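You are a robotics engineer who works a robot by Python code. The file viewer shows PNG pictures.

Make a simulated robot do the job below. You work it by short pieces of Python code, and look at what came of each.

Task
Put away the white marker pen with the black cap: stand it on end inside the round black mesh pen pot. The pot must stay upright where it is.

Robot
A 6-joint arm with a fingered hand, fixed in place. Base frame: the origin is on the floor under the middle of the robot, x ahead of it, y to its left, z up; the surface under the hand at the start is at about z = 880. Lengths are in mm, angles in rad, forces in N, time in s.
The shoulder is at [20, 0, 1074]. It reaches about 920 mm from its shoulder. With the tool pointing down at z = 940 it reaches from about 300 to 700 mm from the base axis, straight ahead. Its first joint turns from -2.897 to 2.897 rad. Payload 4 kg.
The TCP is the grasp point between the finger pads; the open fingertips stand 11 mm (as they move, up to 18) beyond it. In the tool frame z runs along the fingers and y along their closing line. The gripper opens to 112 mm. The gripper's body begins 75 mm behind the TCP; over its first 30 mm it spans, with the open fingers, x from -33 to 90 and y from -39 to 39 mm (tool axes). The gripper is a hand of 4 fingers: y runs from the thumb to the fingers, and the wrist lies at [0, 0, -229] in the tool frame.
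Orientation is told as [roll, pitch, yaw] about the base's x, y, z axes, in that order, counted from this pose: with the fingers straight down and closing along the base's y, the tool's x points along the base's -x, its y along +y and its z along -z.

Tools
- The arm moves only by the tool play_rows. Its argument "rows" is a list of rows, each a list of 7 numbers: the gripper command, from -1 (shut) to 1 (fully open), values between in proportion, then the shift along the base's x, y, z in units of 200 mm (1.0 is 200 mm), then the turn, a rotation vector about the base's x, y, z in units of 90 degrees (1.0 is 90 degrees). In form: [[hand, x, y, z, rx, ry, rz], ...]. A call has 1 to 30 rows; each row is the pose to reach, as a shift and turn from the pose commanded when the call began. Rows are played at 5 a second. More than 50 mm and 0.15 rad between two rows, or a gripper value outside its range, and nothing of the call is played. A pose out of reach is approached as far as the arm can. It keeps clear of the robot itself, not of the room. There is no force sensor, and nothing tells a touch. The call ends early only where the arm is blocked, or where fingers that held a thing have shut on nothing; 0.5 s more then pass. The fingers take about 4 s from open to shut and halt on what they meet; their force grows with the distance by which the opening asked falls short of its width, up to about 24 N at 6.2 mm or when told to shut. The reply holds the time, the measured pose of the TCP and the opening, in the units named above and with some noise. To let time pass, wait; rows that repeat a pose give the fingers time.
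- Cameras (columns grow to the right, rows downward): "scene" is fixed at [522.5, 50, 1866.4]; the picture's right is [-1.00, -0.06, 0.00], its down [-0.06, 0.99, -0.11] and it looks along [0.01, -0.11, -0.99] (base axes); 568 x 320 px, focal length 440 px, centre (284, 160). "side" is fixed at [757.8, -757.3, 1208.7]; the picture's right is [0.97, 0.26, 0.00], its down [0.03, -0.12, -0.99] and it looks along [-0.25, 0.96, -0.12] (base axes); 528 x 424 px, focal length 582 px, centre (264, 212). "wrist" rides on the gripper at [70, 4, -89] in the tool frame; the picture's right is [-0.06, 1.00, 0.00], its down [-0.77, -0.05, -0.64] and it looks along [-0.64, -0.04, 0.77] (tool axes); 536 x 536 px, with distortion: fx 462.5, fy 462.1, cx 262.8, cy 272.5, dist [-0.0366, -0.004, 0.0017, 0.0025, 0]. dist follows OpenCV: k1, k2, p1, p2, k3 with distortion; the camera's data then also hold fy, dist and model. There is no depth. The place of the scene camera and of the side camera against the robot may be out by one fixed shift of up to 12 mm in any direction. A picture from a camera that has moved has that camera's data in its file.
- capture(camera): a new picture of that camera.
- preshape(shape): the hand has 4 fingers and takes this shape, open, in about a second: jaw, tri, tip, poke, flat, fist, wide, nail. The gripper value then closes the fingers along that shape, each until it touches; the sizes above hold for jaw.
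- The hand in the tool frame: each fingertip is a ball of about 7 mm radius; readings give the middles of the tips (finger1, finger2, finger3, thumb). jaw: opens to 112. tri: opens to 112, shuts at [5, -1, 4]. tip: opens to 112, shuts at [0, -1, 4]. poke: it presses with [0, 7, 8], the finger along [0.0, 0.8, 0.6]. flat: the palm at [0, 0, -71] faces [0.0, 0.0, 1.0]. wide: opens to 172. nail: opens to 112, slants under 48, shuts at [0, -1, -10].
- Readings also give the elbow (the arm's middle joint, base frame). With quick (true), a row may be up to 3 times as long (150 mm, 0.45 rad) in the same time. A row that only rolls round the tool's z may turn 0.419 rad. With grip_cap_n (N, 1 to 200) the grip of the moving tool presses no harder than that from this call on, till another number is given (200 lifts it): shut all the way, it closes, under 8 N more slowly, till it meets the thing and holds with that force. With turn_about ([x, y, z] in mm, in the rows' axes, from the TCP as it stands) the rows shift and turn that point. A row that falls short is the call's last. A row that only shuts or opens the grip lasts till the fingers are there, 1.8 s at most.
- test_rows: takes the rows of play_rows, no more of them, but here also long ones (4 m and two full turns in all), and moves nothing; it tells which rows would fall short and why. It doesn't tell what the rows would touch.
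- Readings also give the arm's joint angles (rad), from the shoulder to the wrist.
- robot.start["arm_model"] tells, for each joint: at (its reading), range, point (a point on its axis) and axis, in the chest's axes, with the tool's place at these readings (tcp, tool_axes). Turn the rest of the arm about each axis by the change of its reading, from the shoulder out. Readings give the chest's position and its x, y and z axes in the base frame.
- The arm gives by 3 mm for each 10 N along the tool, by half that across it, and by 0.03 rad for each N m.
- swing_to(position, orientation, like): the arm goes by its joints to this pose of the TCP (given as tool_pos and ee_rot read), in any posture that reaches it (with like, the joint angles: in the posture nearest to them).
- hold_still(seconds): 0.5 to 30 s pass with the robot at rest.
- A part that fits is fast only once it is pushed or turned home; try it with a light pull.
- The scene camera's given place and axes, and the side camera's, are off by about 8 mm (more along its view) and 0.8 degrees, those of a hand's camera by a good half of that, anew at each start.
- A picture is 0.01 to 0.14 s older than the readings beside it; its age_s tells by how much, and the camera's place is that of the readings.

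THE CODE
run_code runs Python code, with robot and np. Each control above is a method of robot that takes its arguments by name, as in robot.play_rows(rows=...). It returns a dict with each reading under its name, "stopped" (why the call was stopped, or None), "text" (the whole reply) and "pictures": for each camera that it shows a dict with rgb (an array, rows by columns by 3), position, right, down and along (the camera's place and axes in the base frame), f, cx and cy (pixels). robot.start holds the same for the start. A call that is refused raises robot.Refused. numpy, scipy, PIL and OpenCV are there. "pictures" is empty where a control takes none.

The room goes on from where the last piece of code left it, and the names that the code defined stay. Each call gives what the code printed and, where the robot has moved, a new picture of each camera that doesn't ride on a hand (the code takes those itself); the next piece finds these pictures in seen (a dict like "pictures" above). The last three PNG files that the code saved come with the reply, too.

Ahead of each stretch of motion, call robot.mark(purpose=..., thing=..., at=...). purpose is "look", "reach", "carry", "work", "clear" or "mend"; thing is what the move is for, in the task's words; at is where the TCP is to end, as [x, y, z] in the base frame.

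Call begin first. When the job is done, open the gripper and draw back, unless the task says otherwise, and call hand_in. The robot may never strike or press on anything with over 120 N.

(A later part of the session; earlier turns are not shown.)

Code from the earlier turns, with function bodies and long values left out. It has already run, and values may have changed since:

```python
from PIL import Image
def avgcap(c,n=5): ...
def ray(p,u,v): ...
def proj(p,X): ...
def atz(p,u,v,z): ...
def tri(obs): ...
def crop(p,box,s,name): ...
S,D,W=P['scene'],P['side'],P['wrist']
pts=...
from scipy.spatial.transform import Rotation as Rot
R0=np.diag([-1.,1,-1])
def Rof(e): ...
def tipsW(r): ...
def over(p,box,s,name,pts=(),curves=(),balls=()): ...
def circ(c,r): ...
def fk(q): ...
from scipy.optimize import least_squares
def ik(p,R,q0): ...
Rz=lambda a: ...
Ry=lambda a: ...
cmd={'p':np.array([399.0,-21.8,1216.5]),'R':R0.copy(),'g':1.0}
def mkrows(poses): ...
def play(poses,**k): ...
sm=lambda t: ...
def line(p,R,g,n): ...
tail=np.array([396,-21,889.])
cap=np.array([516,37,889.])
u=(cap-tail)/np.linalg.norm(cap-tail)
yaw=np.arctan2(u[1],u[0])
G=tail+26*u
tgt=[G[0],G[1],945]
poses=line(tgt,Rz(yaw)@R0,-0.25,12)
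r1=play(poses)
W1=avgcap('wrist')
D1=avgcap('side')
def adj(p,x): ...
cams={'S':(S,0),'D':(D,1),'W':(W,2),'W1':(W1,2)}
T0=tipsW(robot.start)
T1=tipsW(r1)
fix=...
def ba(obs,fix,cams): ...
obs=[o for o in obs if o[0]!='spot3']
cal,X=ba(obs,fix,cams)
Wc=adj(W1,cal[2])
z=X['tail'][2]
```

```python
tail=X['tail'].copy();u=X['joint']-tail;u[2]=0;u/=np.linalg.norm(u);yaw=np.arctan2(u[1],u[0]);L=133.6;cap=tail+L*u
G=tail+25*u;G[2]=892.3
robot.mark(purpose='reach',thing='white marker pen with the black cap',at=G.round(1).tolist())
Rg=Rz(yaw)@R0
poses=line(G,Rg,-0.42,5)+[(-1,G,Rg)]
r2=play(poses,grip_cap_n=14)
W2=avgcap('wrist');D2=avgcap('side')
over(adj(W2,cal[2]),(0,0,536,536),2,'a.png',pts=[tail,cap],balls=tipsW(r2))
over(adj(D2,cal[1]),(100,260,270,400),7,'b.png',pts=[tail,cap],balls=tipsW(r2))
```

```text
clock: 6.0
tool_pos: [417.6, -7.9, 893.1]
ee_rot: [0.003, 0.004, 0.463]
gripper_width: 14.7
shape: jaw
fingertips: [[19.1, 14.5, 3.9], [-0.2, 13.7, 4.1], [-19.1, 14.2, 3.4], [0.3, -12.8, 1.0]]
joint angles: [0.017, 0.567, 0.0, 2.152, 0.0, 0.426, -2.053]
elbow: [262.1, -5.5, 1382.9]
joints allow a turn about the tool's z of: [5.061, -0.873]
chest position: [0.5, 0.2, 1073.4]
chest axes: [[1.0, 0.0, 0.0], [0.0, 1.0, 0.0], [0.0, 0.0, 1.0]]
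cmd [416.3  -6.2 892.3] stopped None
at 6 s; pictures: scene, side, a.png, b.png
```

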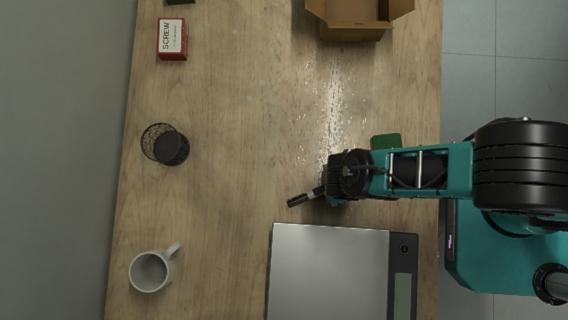

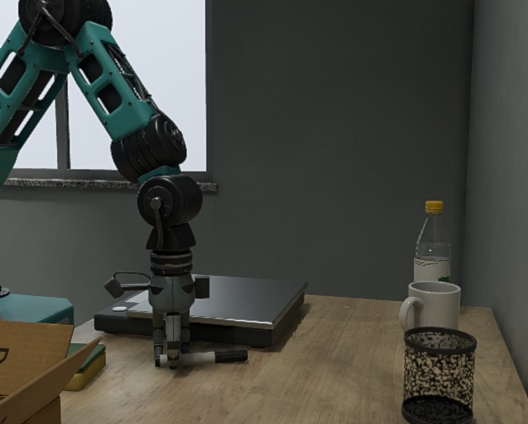

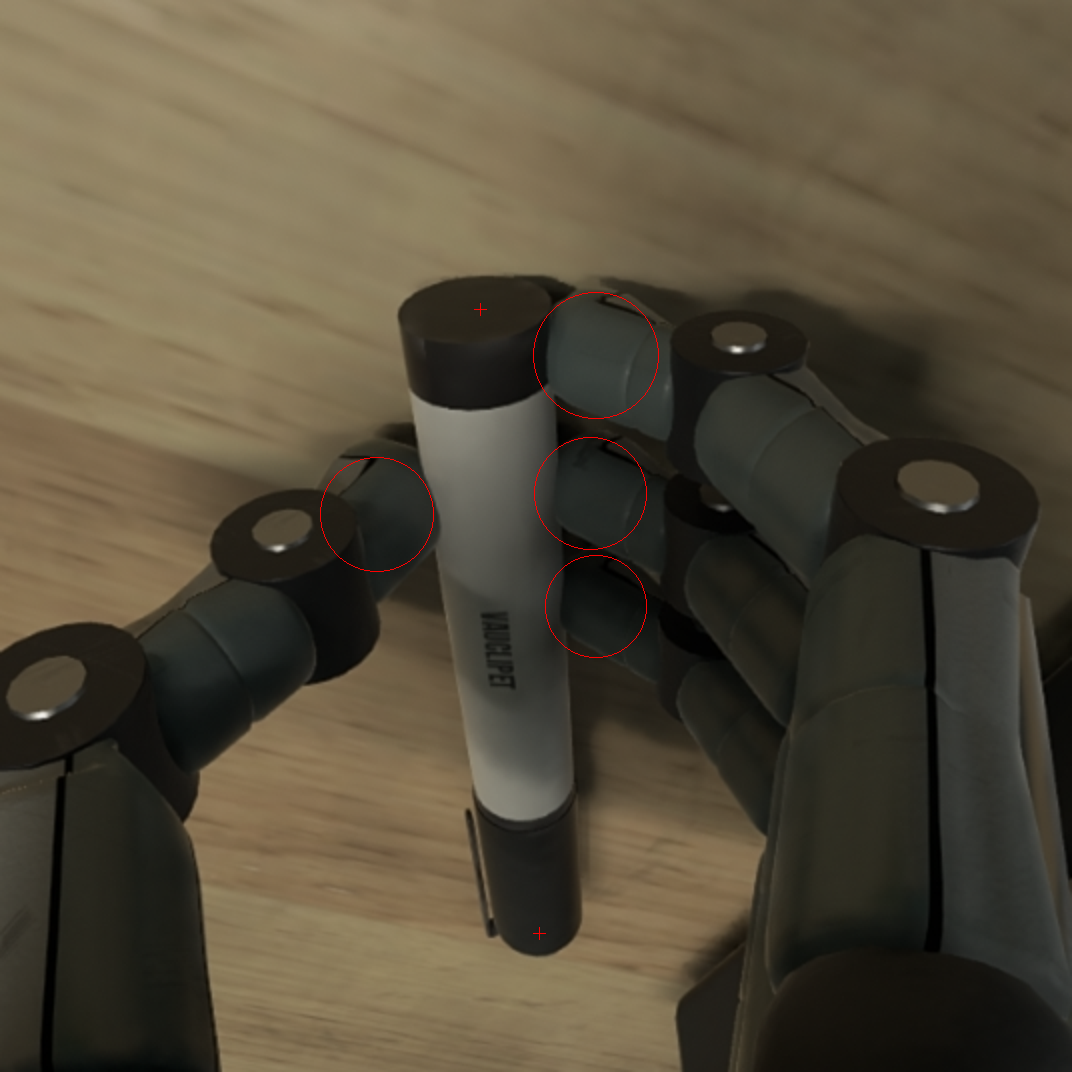

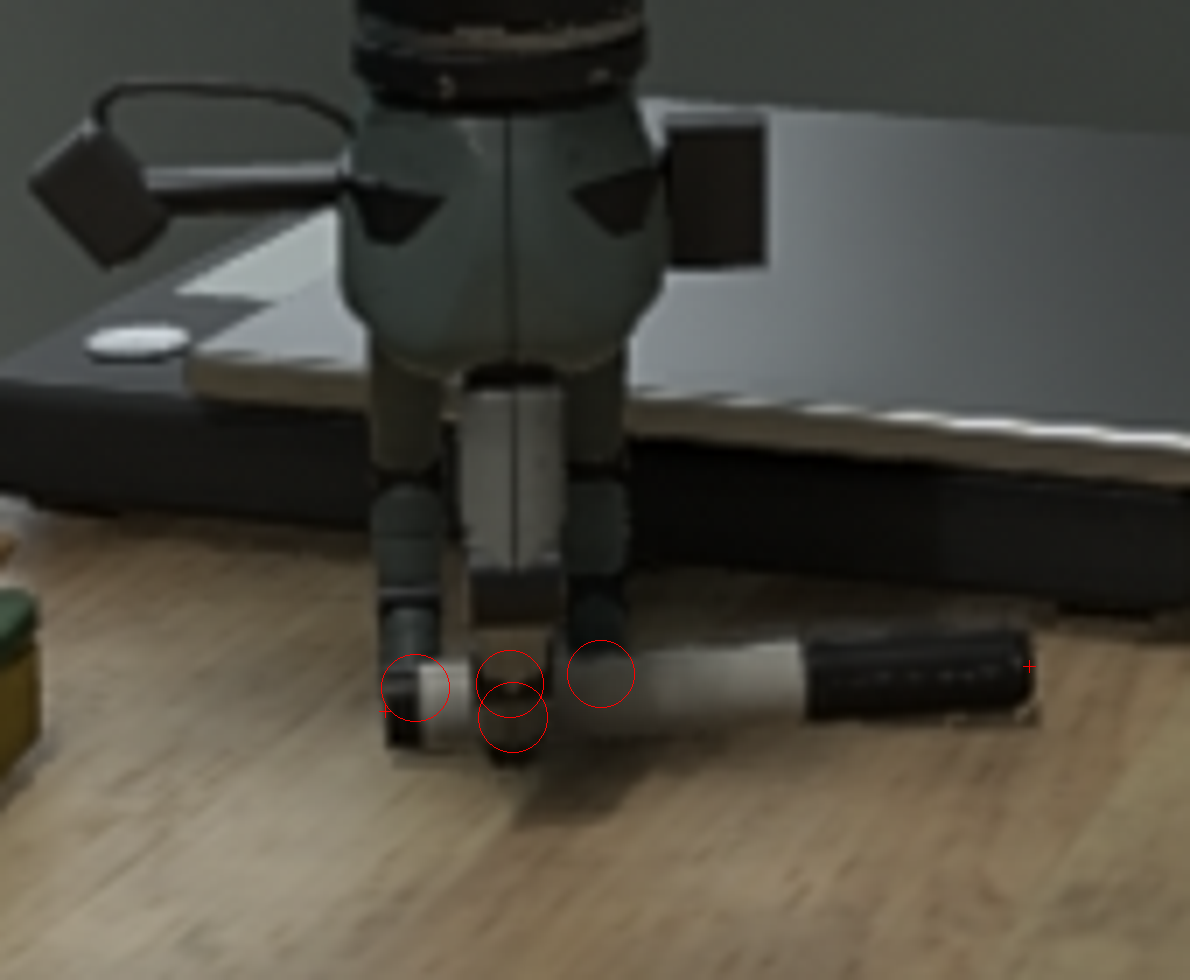

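```python
pot=np.array([781,-65.5,976.])
print('wall',atz(adj(S,cal[0]),372/3,430/3,880),atz(adj(W,cal[2]),300/2,771/2,880))
head=lambda p:np.arctan2(p[1],p[0]-20)
def Rtool(p,pit,roll): return Rz(head(p))@Ry(-pit)@Rz(roll)@R0
capT=np.array([-108.6,0,3.]);tailT=np.array([25,0,3.])
pit=np.radians(68)
H=np.array([827,-69,1107.])
for _ in range(3): H=pot+[6,0,30]-Rtool(H,pit,-np.pi)@capT
print(H)
w=np.array([0,.05,.10,.135]+[.148]*23+[.13,.085,.035]);sr=np.cumsum(w)/w.sum()
B=[G,G+[0,0,190],np.array([H[0]-220,H[1]+20,H[2]+45]),H]
tt=np.linspace(0,1,2000)[:,None];C=(1-tt)**3*B[0]+3*(1-tt)**2*tt*B[1]+3*(1-tt)*tt**2*B[2]+tt**3*B[3]
al=np.r_[0,np.cumsum(np.linalg.norm(np.diff(C,axis=0),axis=1))]
v=np.array([.4,.75]+[1]*20+list(np.linspace(.95,.15,8)));sp=np.cumsum(v)/v.sum()*al[-1]
r0=yaw-head(G)
carry=[];q=r2['joint angles']
for i in range(30):
    p=np.array([np.interp(sp[i],al,C[:,k]) for k in range(3)])
    R=Rtool(p,pit*sr[i],r0+(-np.pi-r0)*sr[i])
    dR=Rot.from_matrix(R@(carry[-1][2] if carry else cmd['R']).T).magnitude()
    carry.append((-1,p,R)); q,e=ik(p,R,q)
    print(i,p.round(0),'cap',(p+R@capT).round(0),'cam',(p+R@[90,0,-75]).round(0),round(dR,3),q.round(2))
print(robot.test_rows(rows=mkrows(carry))['text'])
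```

```text
wall [891.3835086  -70.93011289 880.        ] [ 893.39383795 -216.65331468  880.        ]
[ 824.76327465  -68.7249037  1107.81598639]
0 [416.  -6. 901.] cap [514.  42. 898.] cam [336. -46. 976.] 0.0 [ 0.02  0.55 -0.    2.15  0.    0.44 -2.05]
1 [417.  -6. 917.] cap [517.  38. 915.] cam [334. -43. 990.] 0.049 [ 0.02  0.51  0.    2.15  0.    0.47 -2.  ]
2 [420.  -7. 938.] cap [523.  27. 939.] cam [ 332.  -36. 1009.] 0.098 [ 0.02  0.46  0.    2.15  0.    0.49 -1.91]
3 [425.  -8. 958.] cap [531.  13. 964.] cam [ 330.  -26. 1025.] 0.133 [ 0.02  0.4  -0.    2.15  0.    0.5  -1.79]
4 [432.  -9. 978.] cap [539.  -3. 989.] cam [ 333.  -14. 1041.] 0.146 [ 0.02  0.36 -0.    2.14  0.    0.51 -1.65]
5 [440. -11. 997.] cap [ 547.  -20. 1013.] cam [ 339.   -4. 1056.] 0.147 [ 0.03  0.32  0.    2.12  0.    0.52 -1.52]
6 [ 451.  -14. 1015.] cap [ 555.  -37. 1036.] cam [ 349.    7. 1069.] 0.147 [ 0.03  0.3   0.    2.1   0.    0.53 -1.38]
7 [ 464.  -16. 1032.] cap [ 563.  -55. 1056.] cam [ 363.   17. 1082.] 0.148 [ 0.04  0.28 -0.    2.07  0.    0.53 -1.24]
8 [ 478.  -19. 1047.] cap [ 570.  -71. 1074.] cam [ 380.   25. 1094.] 0.148 [ 0.04  0.27 -0.    2.03  0.    0.53 -1.11]
9 [ 494.  -22. 1061.] cap [ 576.  -87. 1089.] cam [ 401.   33. 1106.] 0.148 [ 0.05  0.27  0.    1.99  0.    0.53 -0.97]
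10 [ 511.  -25. 1073.] cap [ 583. -102. 1102.] cam [ 424.   40. 1117.] 0.147 [ 0.05  0.27 -0.    1.95  0.    0.52 -0.84]
11 [ 529.  -28. 1084.] cap [ 589. -115. 1111.] cam [ 449.   45. 1127.] 0.147 [ 0.06  0.29 -0.    1.91  0.    0.51 -0.7 ]
12 [ 548.  -32. 1093.] cap [ 595. -127. 1117.] cam [ 475.   49. 1137.] 0.147 [ 0.06  0.3  -0.    1.86  0.    0.49 -0.56]
13 [ 568.  -35. 1100.] cap [ 601. -136. 1121.] cam [ 503.   51. 1146.] 0.146 [ 0.06  0.32 -0.    1.82  0.    0.46 -0.43]
14 [ 588.  -38. 1107.] cap [ 608. -144. 1121.] cam [ 531.   52. 1155.] 0.146 [ 0.07  0.35  0.    1.78  0.    0.44 -0.29]
15 [ 608.  -42. 1112.] cap [ 616. -150. 1119.] cam [ 559.   51. 1164.] 0.146 [ 0.07  0.38 -0.    1.73  0.    0.41 -0.16]
16 [ 628.  -45. 1115.] cap [ 624. -153. 1114.] cam [ 587.   49. 1173.] 0.145 [ 0.07  0.41 -0.    1.69  0.    0.38 -0.02]
17 [ 649.  -48. 1118.] cap [ 633. -155. 1108.] cam [ 615.   44. 1182.] 0.145 [ 0.08  0.45 -0.    1.64  0.    0.34  0.12]
18 [ 670.  -51. 1120.] cap [ 644. -154. 1099.] cam [ 642.   39. 1190.] 0.145 [0.08 0.48 0.   1.59 0.   0.31 0.25]
19 [ 691.  -54. 1121.] cap [ 657. -152. 1089.] cam [ 668.   32. 1198.] 0.144 [ 0.08  0.52 -0.    1.54  0.    0.27  0.39]
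20 [ 712.  -56. 1121.] cap [ 671. -147. 1078.] cam [ 692.   23. 1204.] 0.144 [0.08 0.57 0.   1.49 0.   0.24 0.52]
21 [ 733.  -59. 1120.] cap [ 686. -141. 1066.] cam [ 716.   14. 1210.] 0.144 [ 0.08  0.61 -0.    1.44  0.    0.2   0.66]
22 [ 753.  -61. 1119.] cap [ 703. -133. 1054.] cam [ 736.    3. 1215.] 0.144 [ 0.08  0.66 -0.    1.39  0.    0.16  0.8 ]
23 [ 770.  -63. 1117.] cap [ 719. -124. 1043.] cam [ 753.   -8. 1219.] 0.144 [0.08 0.7  0.   1.34 0.   0.12 0.93]
24 [ 785.  -65. 1115.] cap [ 734. -113. 1032.] cam [ 766.  -20. 1221.] 0.143 [0.08 0.73 0.   1.31 0.   0.08 1.07]
25 [ 798.  -66. 1113.] cap [ 749. -101. 1022.] cam [ 776.  -32. 1223.] 0.143 [0.08 0.76 0.   1.28 0.   0.03 1.2 ]
26 [ 808.  -67. 1111.] cap [ 762.  -88. 1015.] cam [ 782.  -44. 1223.] 0.143 [ 0.08  0.79  0.    1.27  0.   -0.03  1.34]
27 [ 816.  -68. 1110.] cap [ 774.  -76. 1010.] cam [ 785.  -55. 1222.] 0.126 [ 0.08  0.81  0.    1.26  0.   -0.08  1.46]
28 [ 822.  -68. 1108.] cap [ 783.  -69. 1007.] cam [ 787.  -63. 1220.] 0.082 [ 0.08  0.83  0.    1.25  0.   -0.11  1.54]
29 [ 825.  -69. 1108.] cap [ 787.  -66. 1006.] cam [ 789.  -66. 1219.] 0.034 [ 0.08  0.84 -0.    1.24  0.   -0.12  1.57]
would fall short: row 25 (row 25: the arm can't take that pose from this posture; short by 14.0 mm and 4.974 rad; another posture of the arm reaches the last pose)
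fingertips at the last pose, as now bent (base frame): [[835.0, -84.0, 1124.0], [828.0, -83.0, 1107.0], [821.0, -82.0, 1089.0], [828.0, -56.0, 1107.0]]
at 6 s; pictures: scene, side
```

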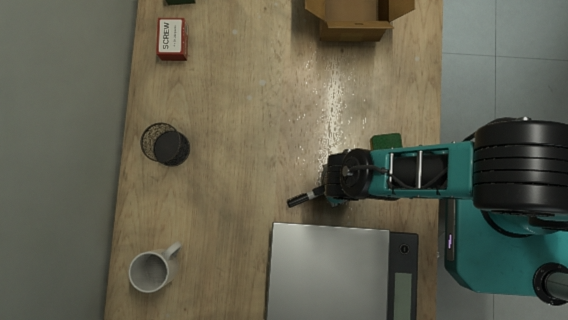

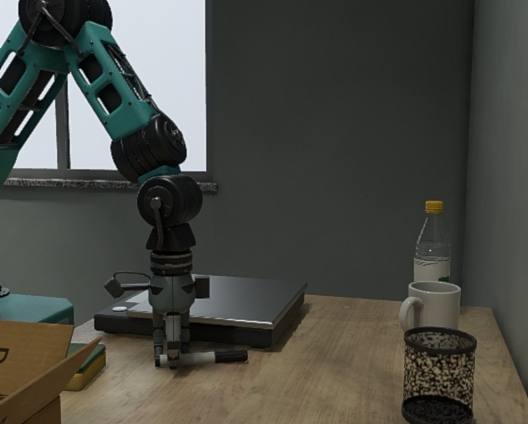

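```python
def mkrows(poses):
    rows=[];prev=np.zeros(3)
    for g,p,R in poses:
        rv=Rot.from_matrix(R@cmd['R'].T).as_rotvec();n=np.linalg.norm(rv)
        if n>1:
            alt=rv*(1-2*np.pi/n)
            if np.linalg.norm(alt-prev)<np.linalg.norm(rv-prev): rv=alt
        prev=rv
        rows.append([float(g),*((np.array(p)-cmd['p'])/200).tolist(),*(rv/(np.pi/2)).tolist()])
    return rows
rows=np.array(mkrows(carry))
print((np.linalg.norm(np.diff(rows[:,4:],axis=0),axis=1)*np.pi/2).round(3))
print((np.linalg.norm(rows[:,4:],axis=1)*np.pi/2).round(2))
print(robot.test_rows(rows=rows.tolist())['text'])
```

```text
[0.049 0.098 0.133 0.146 0.147 0.147 0.148 0.148 0.148 0.148 0.148 0.148
 0.148 0.148 0.148 0.149 0.149 0.151 0.152 0.155 0.158 0.161 0.166 0.171
 0.178 0.186 0.171 0.116 0.049]
[0.   0.05 0.15 0.28 0.43 0.57 0.72 0.87 1.01 1.16 1.3  1.45 1.59 1.73
 1.87 2.01 2.15 2.29 2.42 2.55 2.69 2.81 2.94 3.06 3.18 3.3  3.41 3.51
 3.57 3.59]
every row is in reach
fingertips at the last pose, as now bent (base frame): [[835.0, -84.0, 1124.0], [828.0, -83.0, 1107.0], [821.0, -82.0, 1089.0], [828.0, -56.0, 1107.0]]
at 6 s; pictures: scene, side
```

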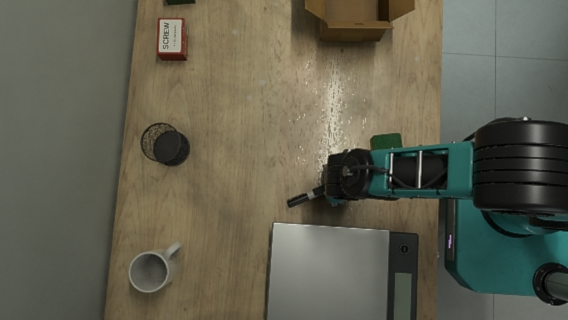

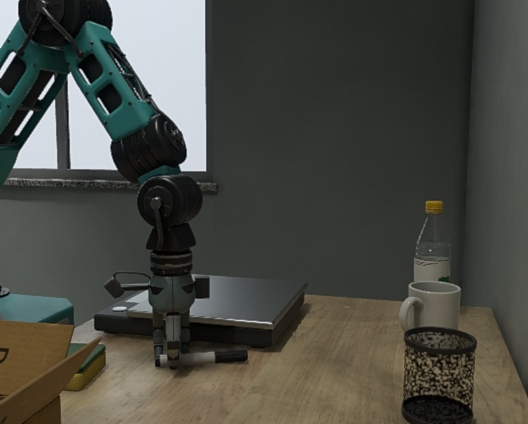

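```python
robot.mark(purpose='carry',thing='white marker pen with the black cap',at=H.round(1).tolist())
try:
    r3=play(carry)
except robot.Refused as e:
    print('refused',e); r3=None
if r3:
    W3=avgcap('wrist');D3=avgcap('side');S3=avgcap('scene')
    R3=Rof(r3['ee_rot']);p3=np.array(r3['tool_pos'])
    pp=[p3+R3@capT,p3+R3@tailT]
    cs=[circ([781,-65.5,974],39),circ([781,-65.5,884],39)]
    over(adj(W3,cal[2]),(0,0,536,536),2,'a.png',pts=pp,balls=tipsW(r3),curves=cs)
    over(adj(D3,cal[1]),(328,174,528,424),5,'b.png',pts=pp,balls=tipsW(r3),curves=cs)
    over(adj(S3,cal[0]),(70,70,250,200),7,'c.png',pts=pp,balls=tipsW(r3),curves=cs)
```

```text
clock: 8.0
tool_pos: [460.1, -14.7, 1027.7]
ee_rot: [0.073, -0.238, -0.331]
gripper_width: 4.6
shape: jaw
fingertips: [[19.3, 9.8, 3.4], [0.4, 9.9, 3.5], [-18.8, 7.2, 3.8], [0.6, -6.8, 1.9]]
joint angles: [0.035, 0.283, 0.0, 2.075, -0.002, 0.532, -1.281]
elbow: [163.1, -6.1, 1436.2]
joints allow a turn about the tool's z of: [4.189, -1.571]
chest position: [0.5, 0.2, 1073.4]
chest axes: [[1.0, 0.0, 0.0], [0.0, 1.0, 0.0], [0.0, 0.0, 1.0]]
stopped in row 8: the held thing left the tool; the commanded pose is now the measured one
cmd [ 824.8  -68.7 1107.8] stopped stopped in row 8: the held thing left the tool; the commanded pose is now the measured one
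at 8 s; pictures: scene, side, a.png, b.png, c.png
```

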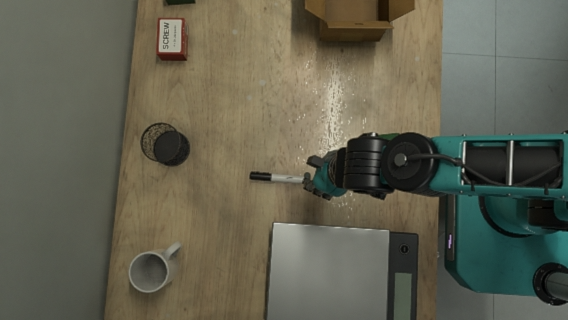

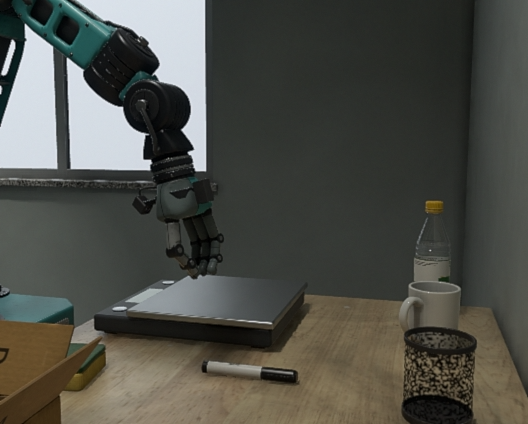

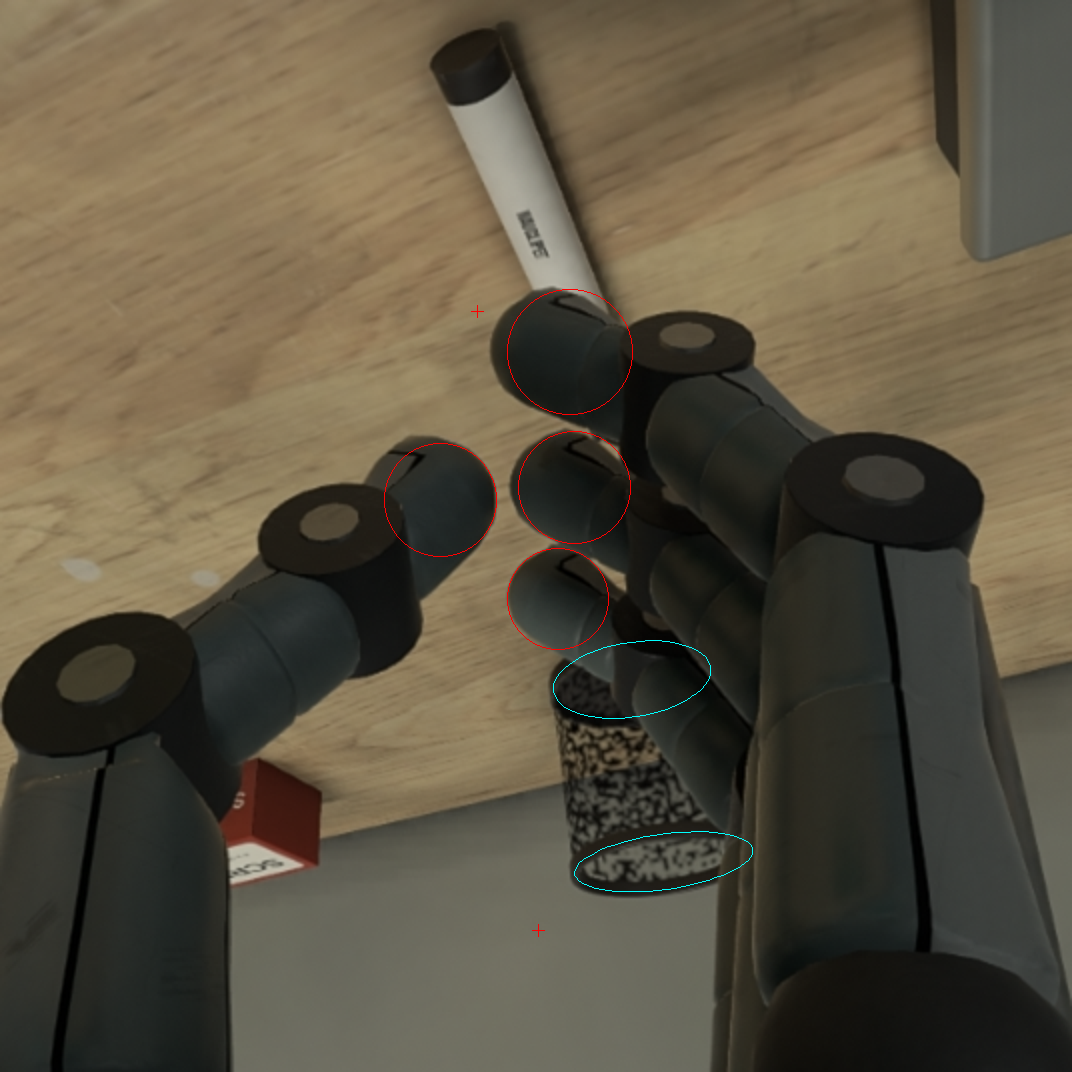

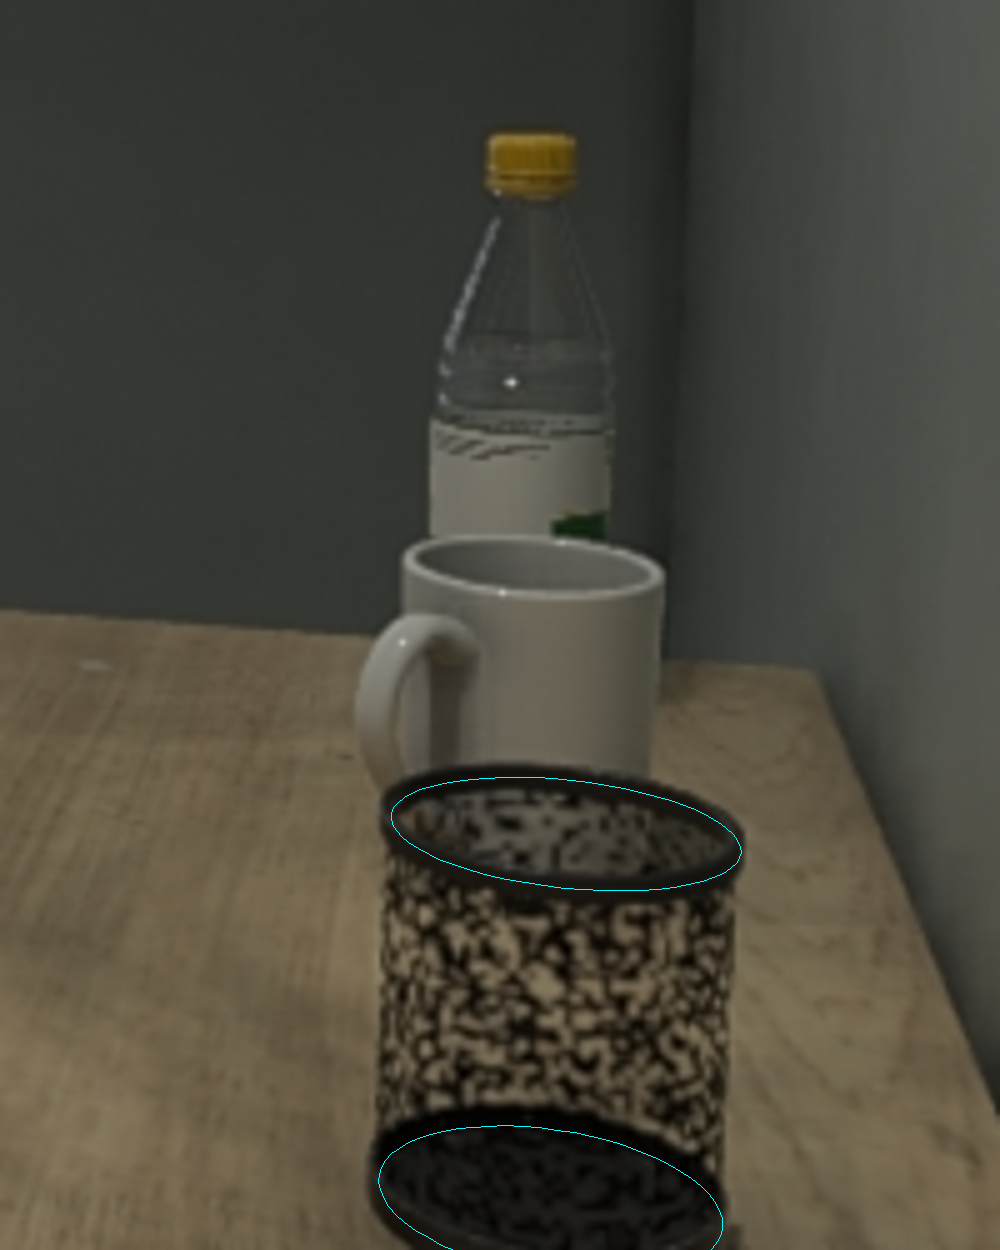

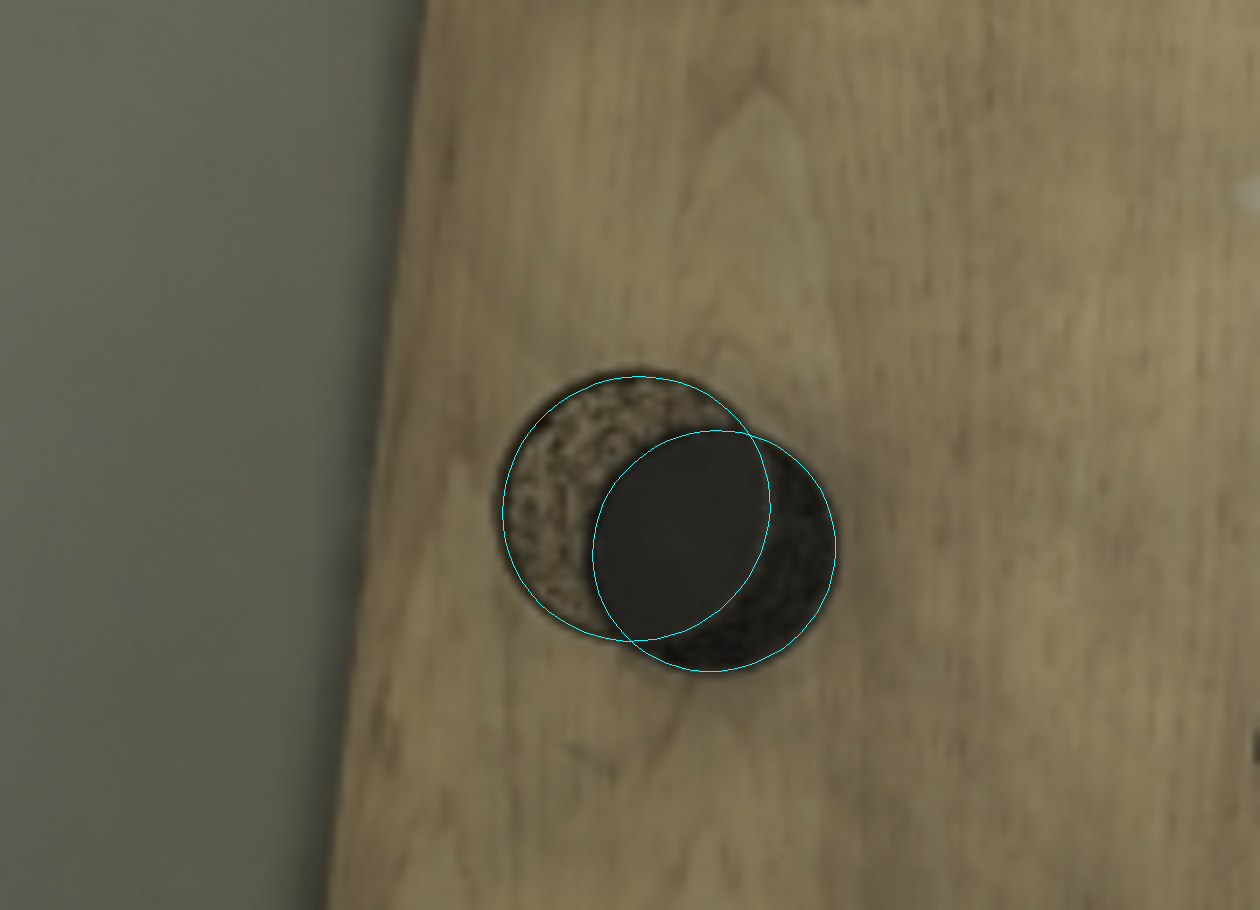

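```python
cmd.update(p=np.array(r3['tool_pos'],float),R=Rof(r3['ee_rot']),g=-1+2*4.6/112)
def play(poses,**k):
    r=robot.play_rows(rows=mkrows(poses),**k)
    g,p,R=poses[-1]; cmd.update(p=np.array(p,float),R=R,g=g)
    if r['stopped']: cmd.update(p=np.array(r['tool_pos'],float),R=Rof(r['ee_rot']))
    print(r['text']); print('cmd',cmd['p'].round(1),'stopped',r['stopped']); return r
print(robot.capture(camera='wrist').keys())
box=(145,335,255,378)
ims=[Image.fromarray(p['rgb']).crop(box).resize((110*12,43*12),Image.BICUBIC) for p in (D1,D2)]
o=Image.new('RGB',(1320,1032));o.paste(ims[0],(0,0));o.paste(ims[1],(0,516));o.point(lambda v:255*(v/255)**.6).save('a.png')
Image.fromarray(W2['rgb']).crop((90,120,420,350)).resize((1650,1150),Image.BICUBIC).point(lambda v:255*(v/255)**.6).save('b.png')
Image.fromarray(W3['rgb']).crop((90,120,420,350)).resize((1650,1150),Image.BICUBIC).point(lambda v:255*(v/255)**.6).save('c.png')
```

```text
dict_keys(['stopped', 'text', 'taken', 'pictures'])
at 8 s; pictures: a.png, b.png, c.png
```

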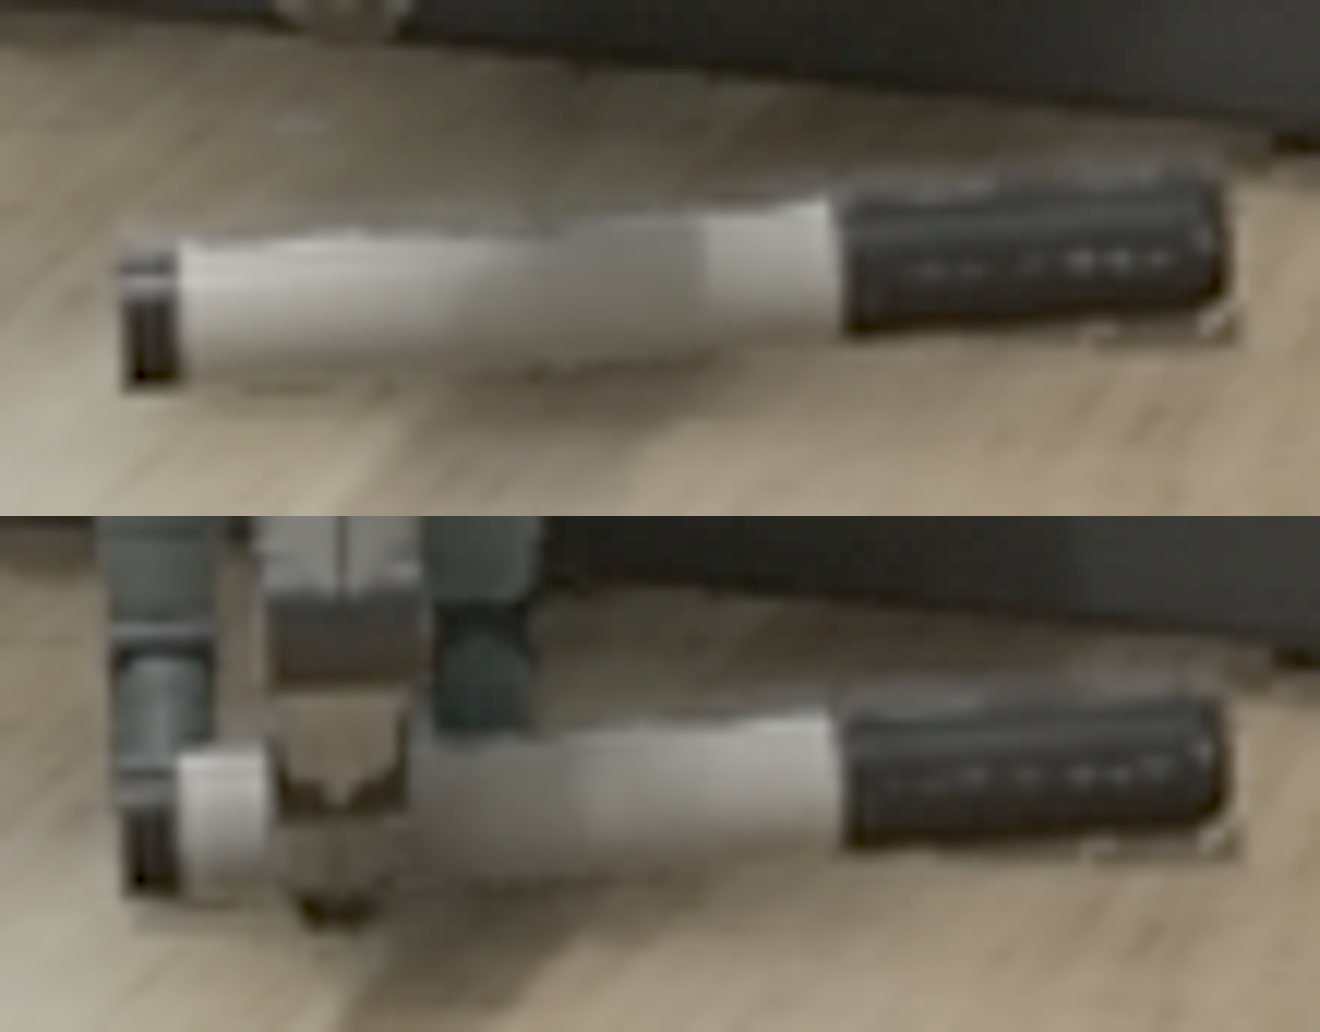

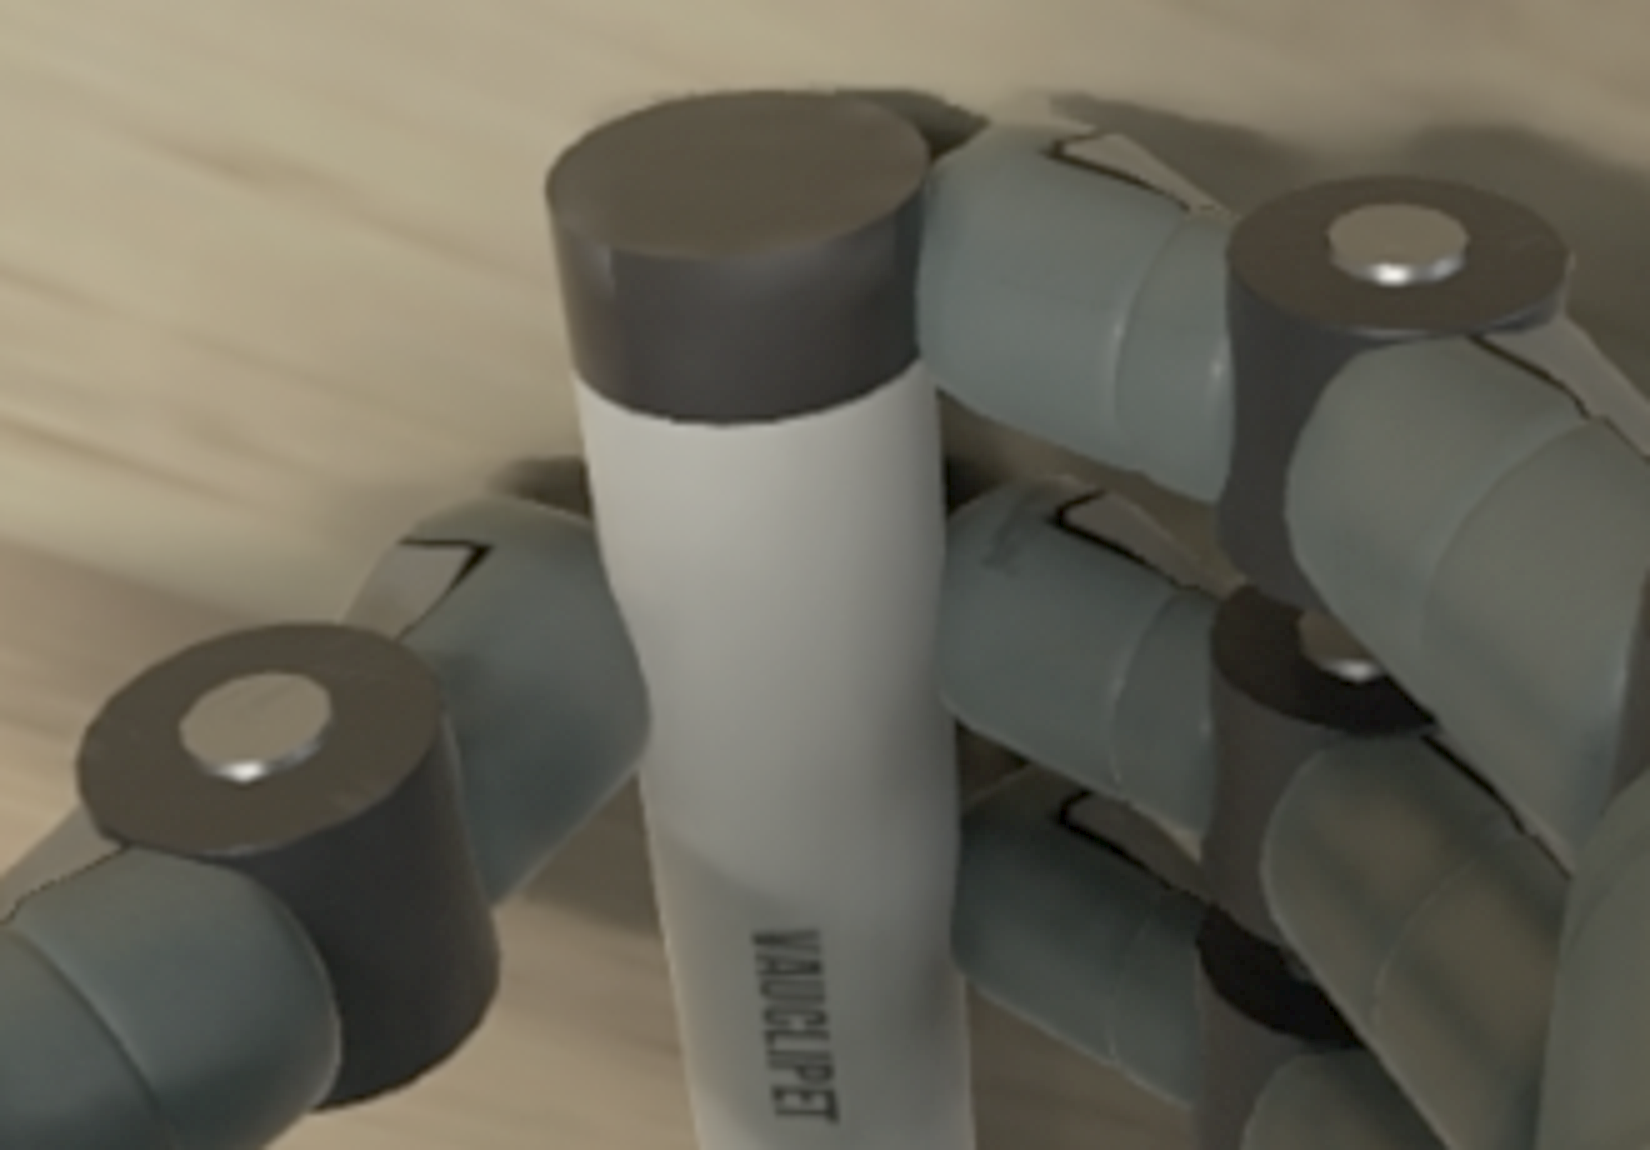

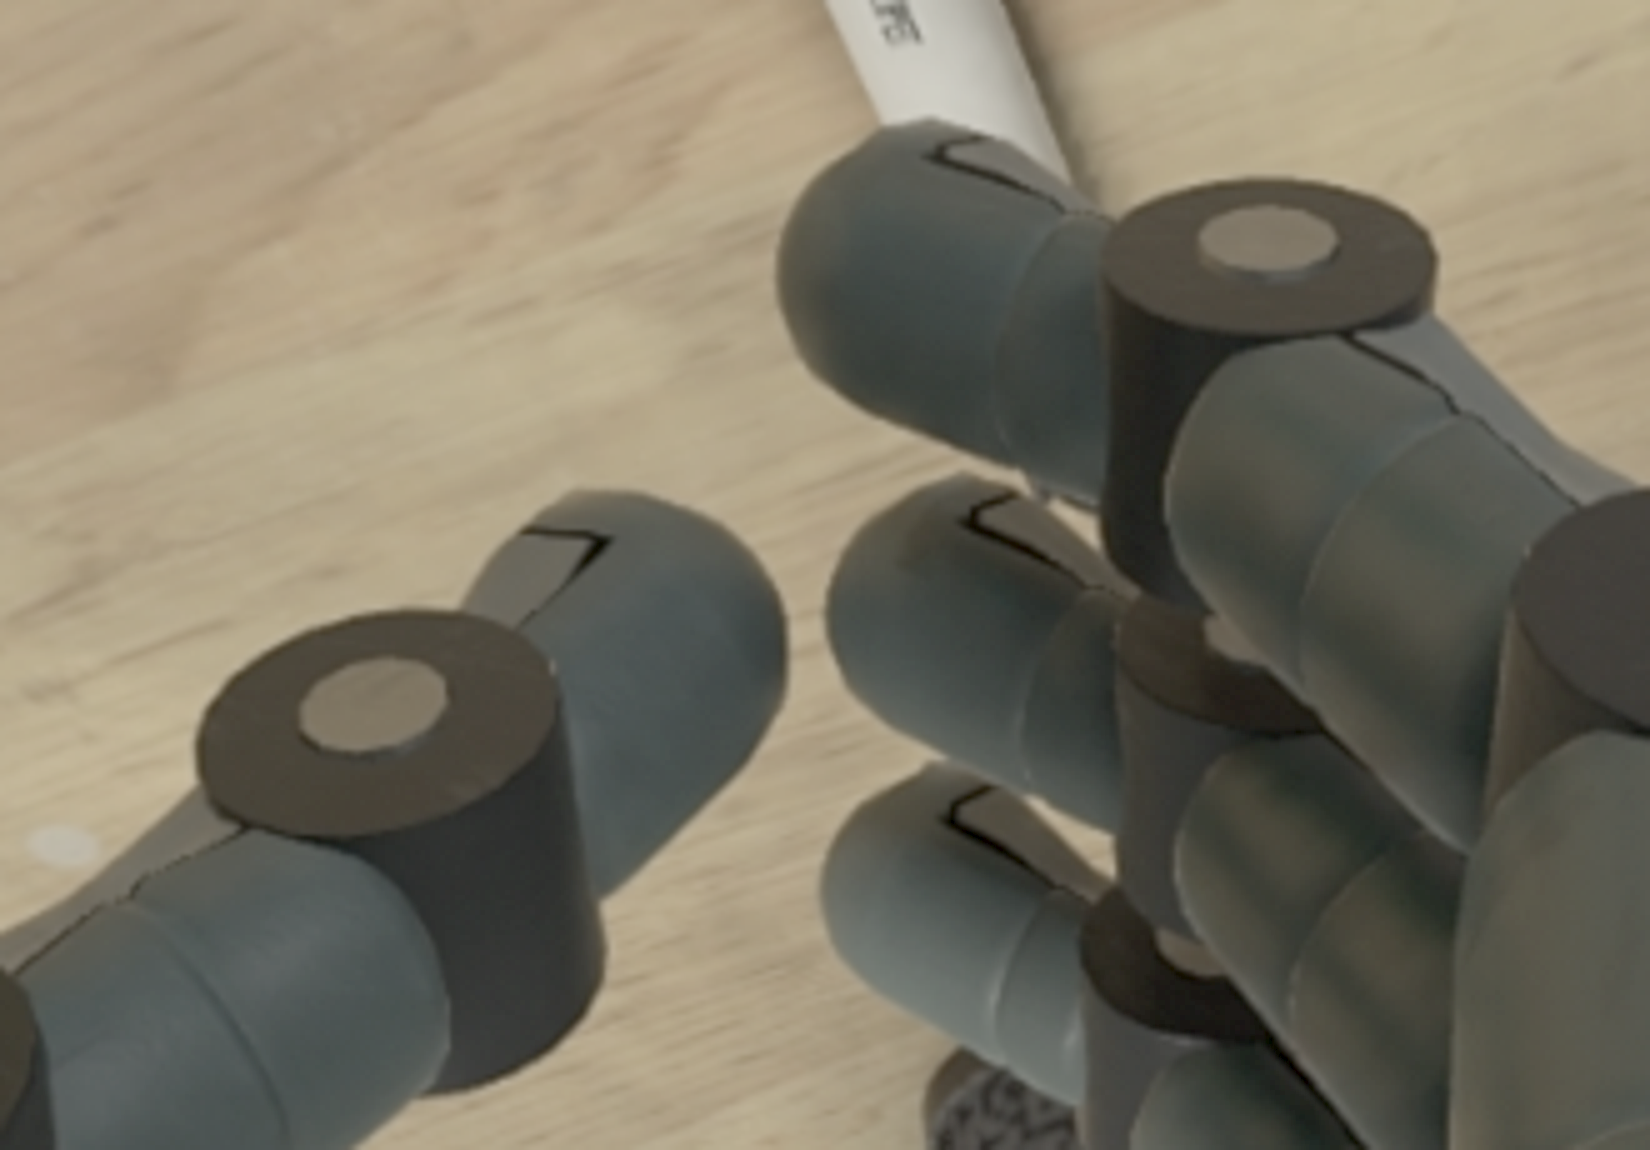

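```python
crop(S3,(235,150,335,205),12,'a.png');crop(D3,(190,345,310,400),11,'b.png');crop(W3,(195,0,345,170),6,'c.png')
```

```text
at 8 s; pictures: a.png, b.png, c.png
```

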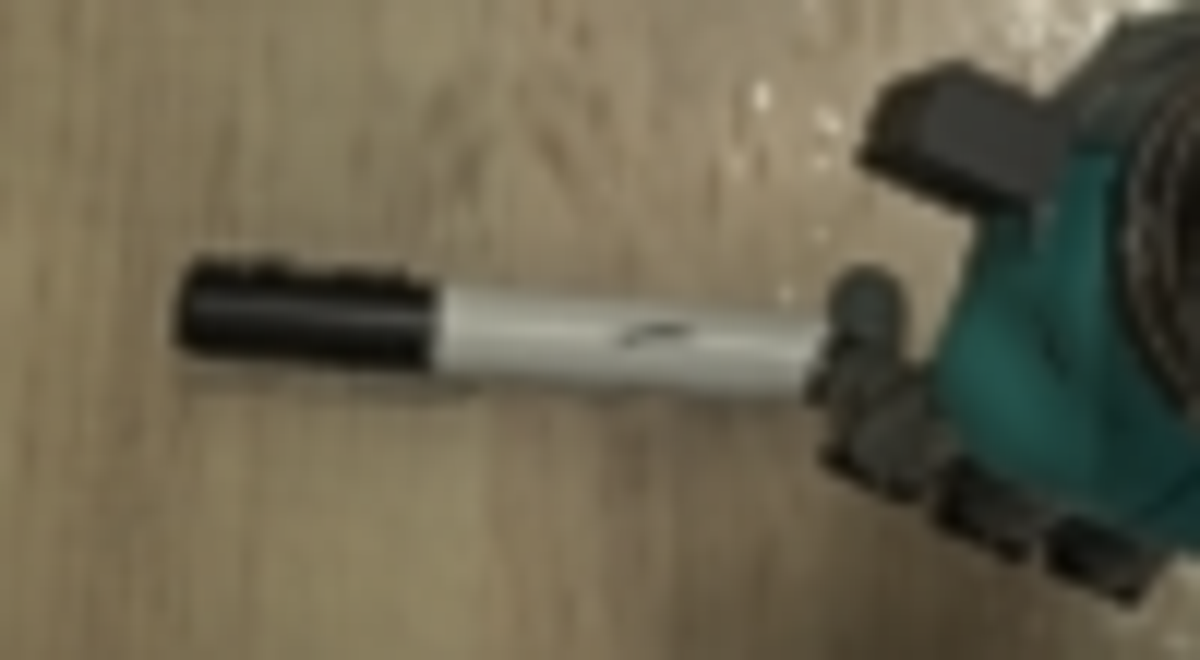

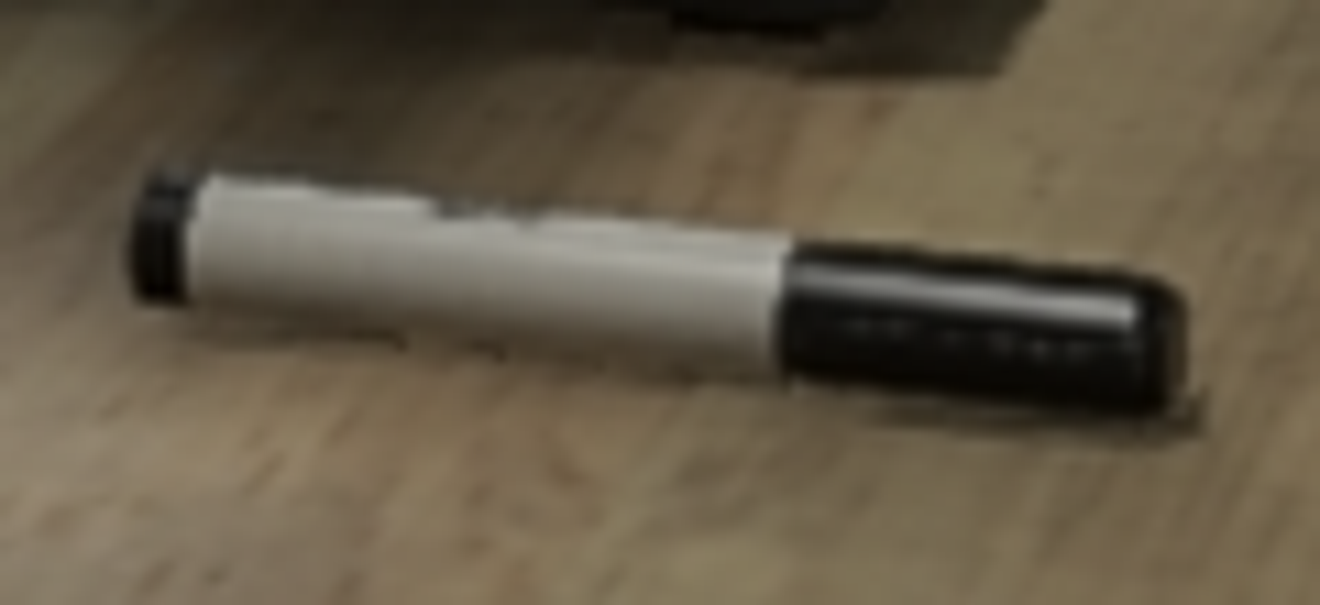

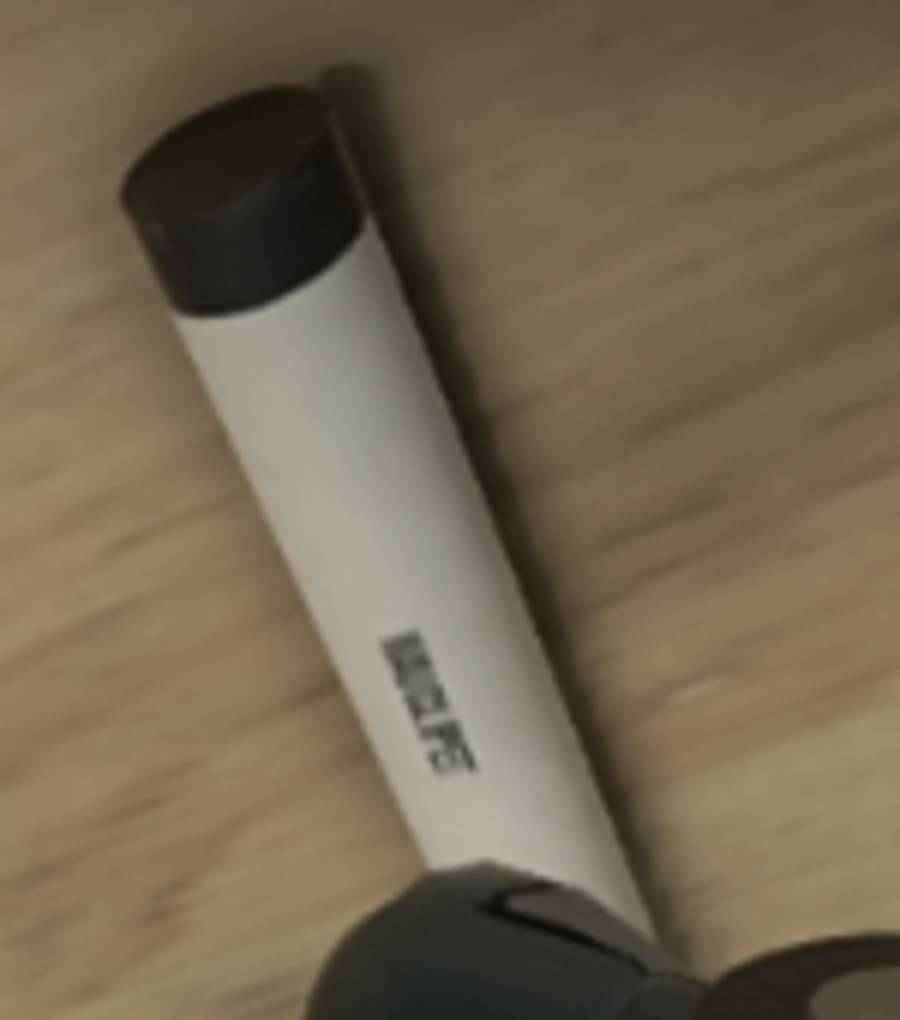

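```python
Sc,Dc,Wc=adj(S3,cal[0]),adj(D3,cal[1]),adj(W3,cal[2])
z=889.4
a=atz(Wc,195+226/6,154/6,z);b=atz(Wc,195+(427+613)/12,860/6,z)
print('tail',a,tri([(Wc,195+226/6,154/6),(Dc,190+143/11,345+236/11)]),'dir',np.arctan2(*(b-a)[1::-1]))
j=atz(Sc,235+437/12,150+328/12,z);c=atz(Sc,235+175/12,150+307/12,z)
print('joint',j,tri([(Sc,235+437/12,150+328/12),(Dc,190+792/11,345+310/11)]))
print('cap',c,tri([(Sc,235+175/12,150+307/12),(Dc,190+1176/11,345+348/11)]),np.arctan2(*(c-a)[1::-1]),np.linalg.norm(c-a))
print(fk(r3['joint angles'])[0],fk(r2['joint angles'])[0],fk(r1['joint angles'])[0])
for p,r in((W1,r1),(W2,r2),(W3,r3)):
    print(Rof(r['ee_rot']).T@(p['position']-r['tool_pos']))
```

```text
tail [467.95632751 -15.83297937 889.4       ] (array([467.1, -16. , 889.9]), [0.7, 0.7]) dir -0.018386711763078323
joint [553.66717015 -15.58866989 889.4       ] (array([552.9, -15.8, 889.1]), [0.8, 0.8])
cap [602.26719627 -16.26231614 889.4       ] (array([601.5, -16.4, 889.9]), [0.7, 0.7]) -0.003196579022899341 134.31155495846318
[ 460.16149647  -14.84813312 1027.62554342] [416.89596494  -6.72743643 893.05641427] [420.8451657  -10.40651389 945.79646441]
[ 70.45545304   5.17511567 -91.12446057]
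[ 70.08024915   6.12450095 -88.80241645]
[ 69.97920845   4.46018486 -89.64099027]
at 8 s; pictures: none, as the robot has not moved
```

```python
pf,Rf=fk(r3['joint angles'])
cmd['p']=(pf+np.array(r3['tool_pos']))/2
cmd['R']=Rot.from_matrix([Rf,Rof(r3['ee_rot'])]).mean().as_matrix()
tail=np.array([467.7,-15.7,889.4]);yaw=-0.005;u=np.array([np.cos(yaw),np.sin(yaw),0]);cap=tail+134*u
G=tail+77*u;G[2]=892.2;Rg=Rz(yaw)@R0
def bez(B,t): return (1-t)**3*B[0]+3*(1-t)**2*t*B[1]+3*(1-t)*t**2*B[2]+t**3*B[3]
B=[cmd['p'],cmd['p']+[45,0,-25],G+[0,0,65],G]
rv=Rot.from_matrix(Rg@cmd['R'].T).as_rotvec();n=9;go=-1+2*31/112
poses=[(cmd['g']+(go-cmd['g'])*min(1,i/5),bez(B,sm(i/n)),Rot.from_rotvec(rv*sm(min(1,i/7))).as_matrix()@cmd['R']) for i in range(1,n+1)]
robot.mark(purpose='mend',thing='white marker pen with the black cap',at=G.round(1).tolist())
r4=play(poses)
W4=avgcap('wrist');D4=avgcap('side')
print(fk(r4['joint angles'])[0])
over(adj(W4,cal[2]),(0,0,536,536),2,'a.png',pts=[tail,cap],balls=tipsW(r4))
over(adj(D4,cal[1]),(190,320,310,400),11,'b.png',pts=[tail,cap],balls=tipsW(r4))
```

```text
clock: 10.4
tool_pos: [544.9, -17.1, 893.3]
ee_rot: [0.002, -0.002, -0.012]
gripper_width: 30.6
shape: jaw
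fingertips: [[19.1, 22.3, 3.9], [-0.4, 22.4, 4.8], [-19.4, 21.7, 5.0], [0.9, -24.6, 2.6]]
joint angles: [0.035, 0.778, 0.0, 1.648, -0.005, 0.712, -1.592]
elbow: [319.6, -11.7, 1325.3]
joints allow a turn about the tool's z of: [4.538, -1.396]
chest position: [0.5, 0.2, 1073.4]
chest axes: [[1.0, 0.0, 0.0], [0.0, 1.0, 0.0], [0.0, 0.0, 1.0]]
cmd [544.7 -16.1 892.2] stopped None
[545.67235498 -17.1500954  892.55995202]
at 10 s; pictures: scene, side, a.png, b.png
```

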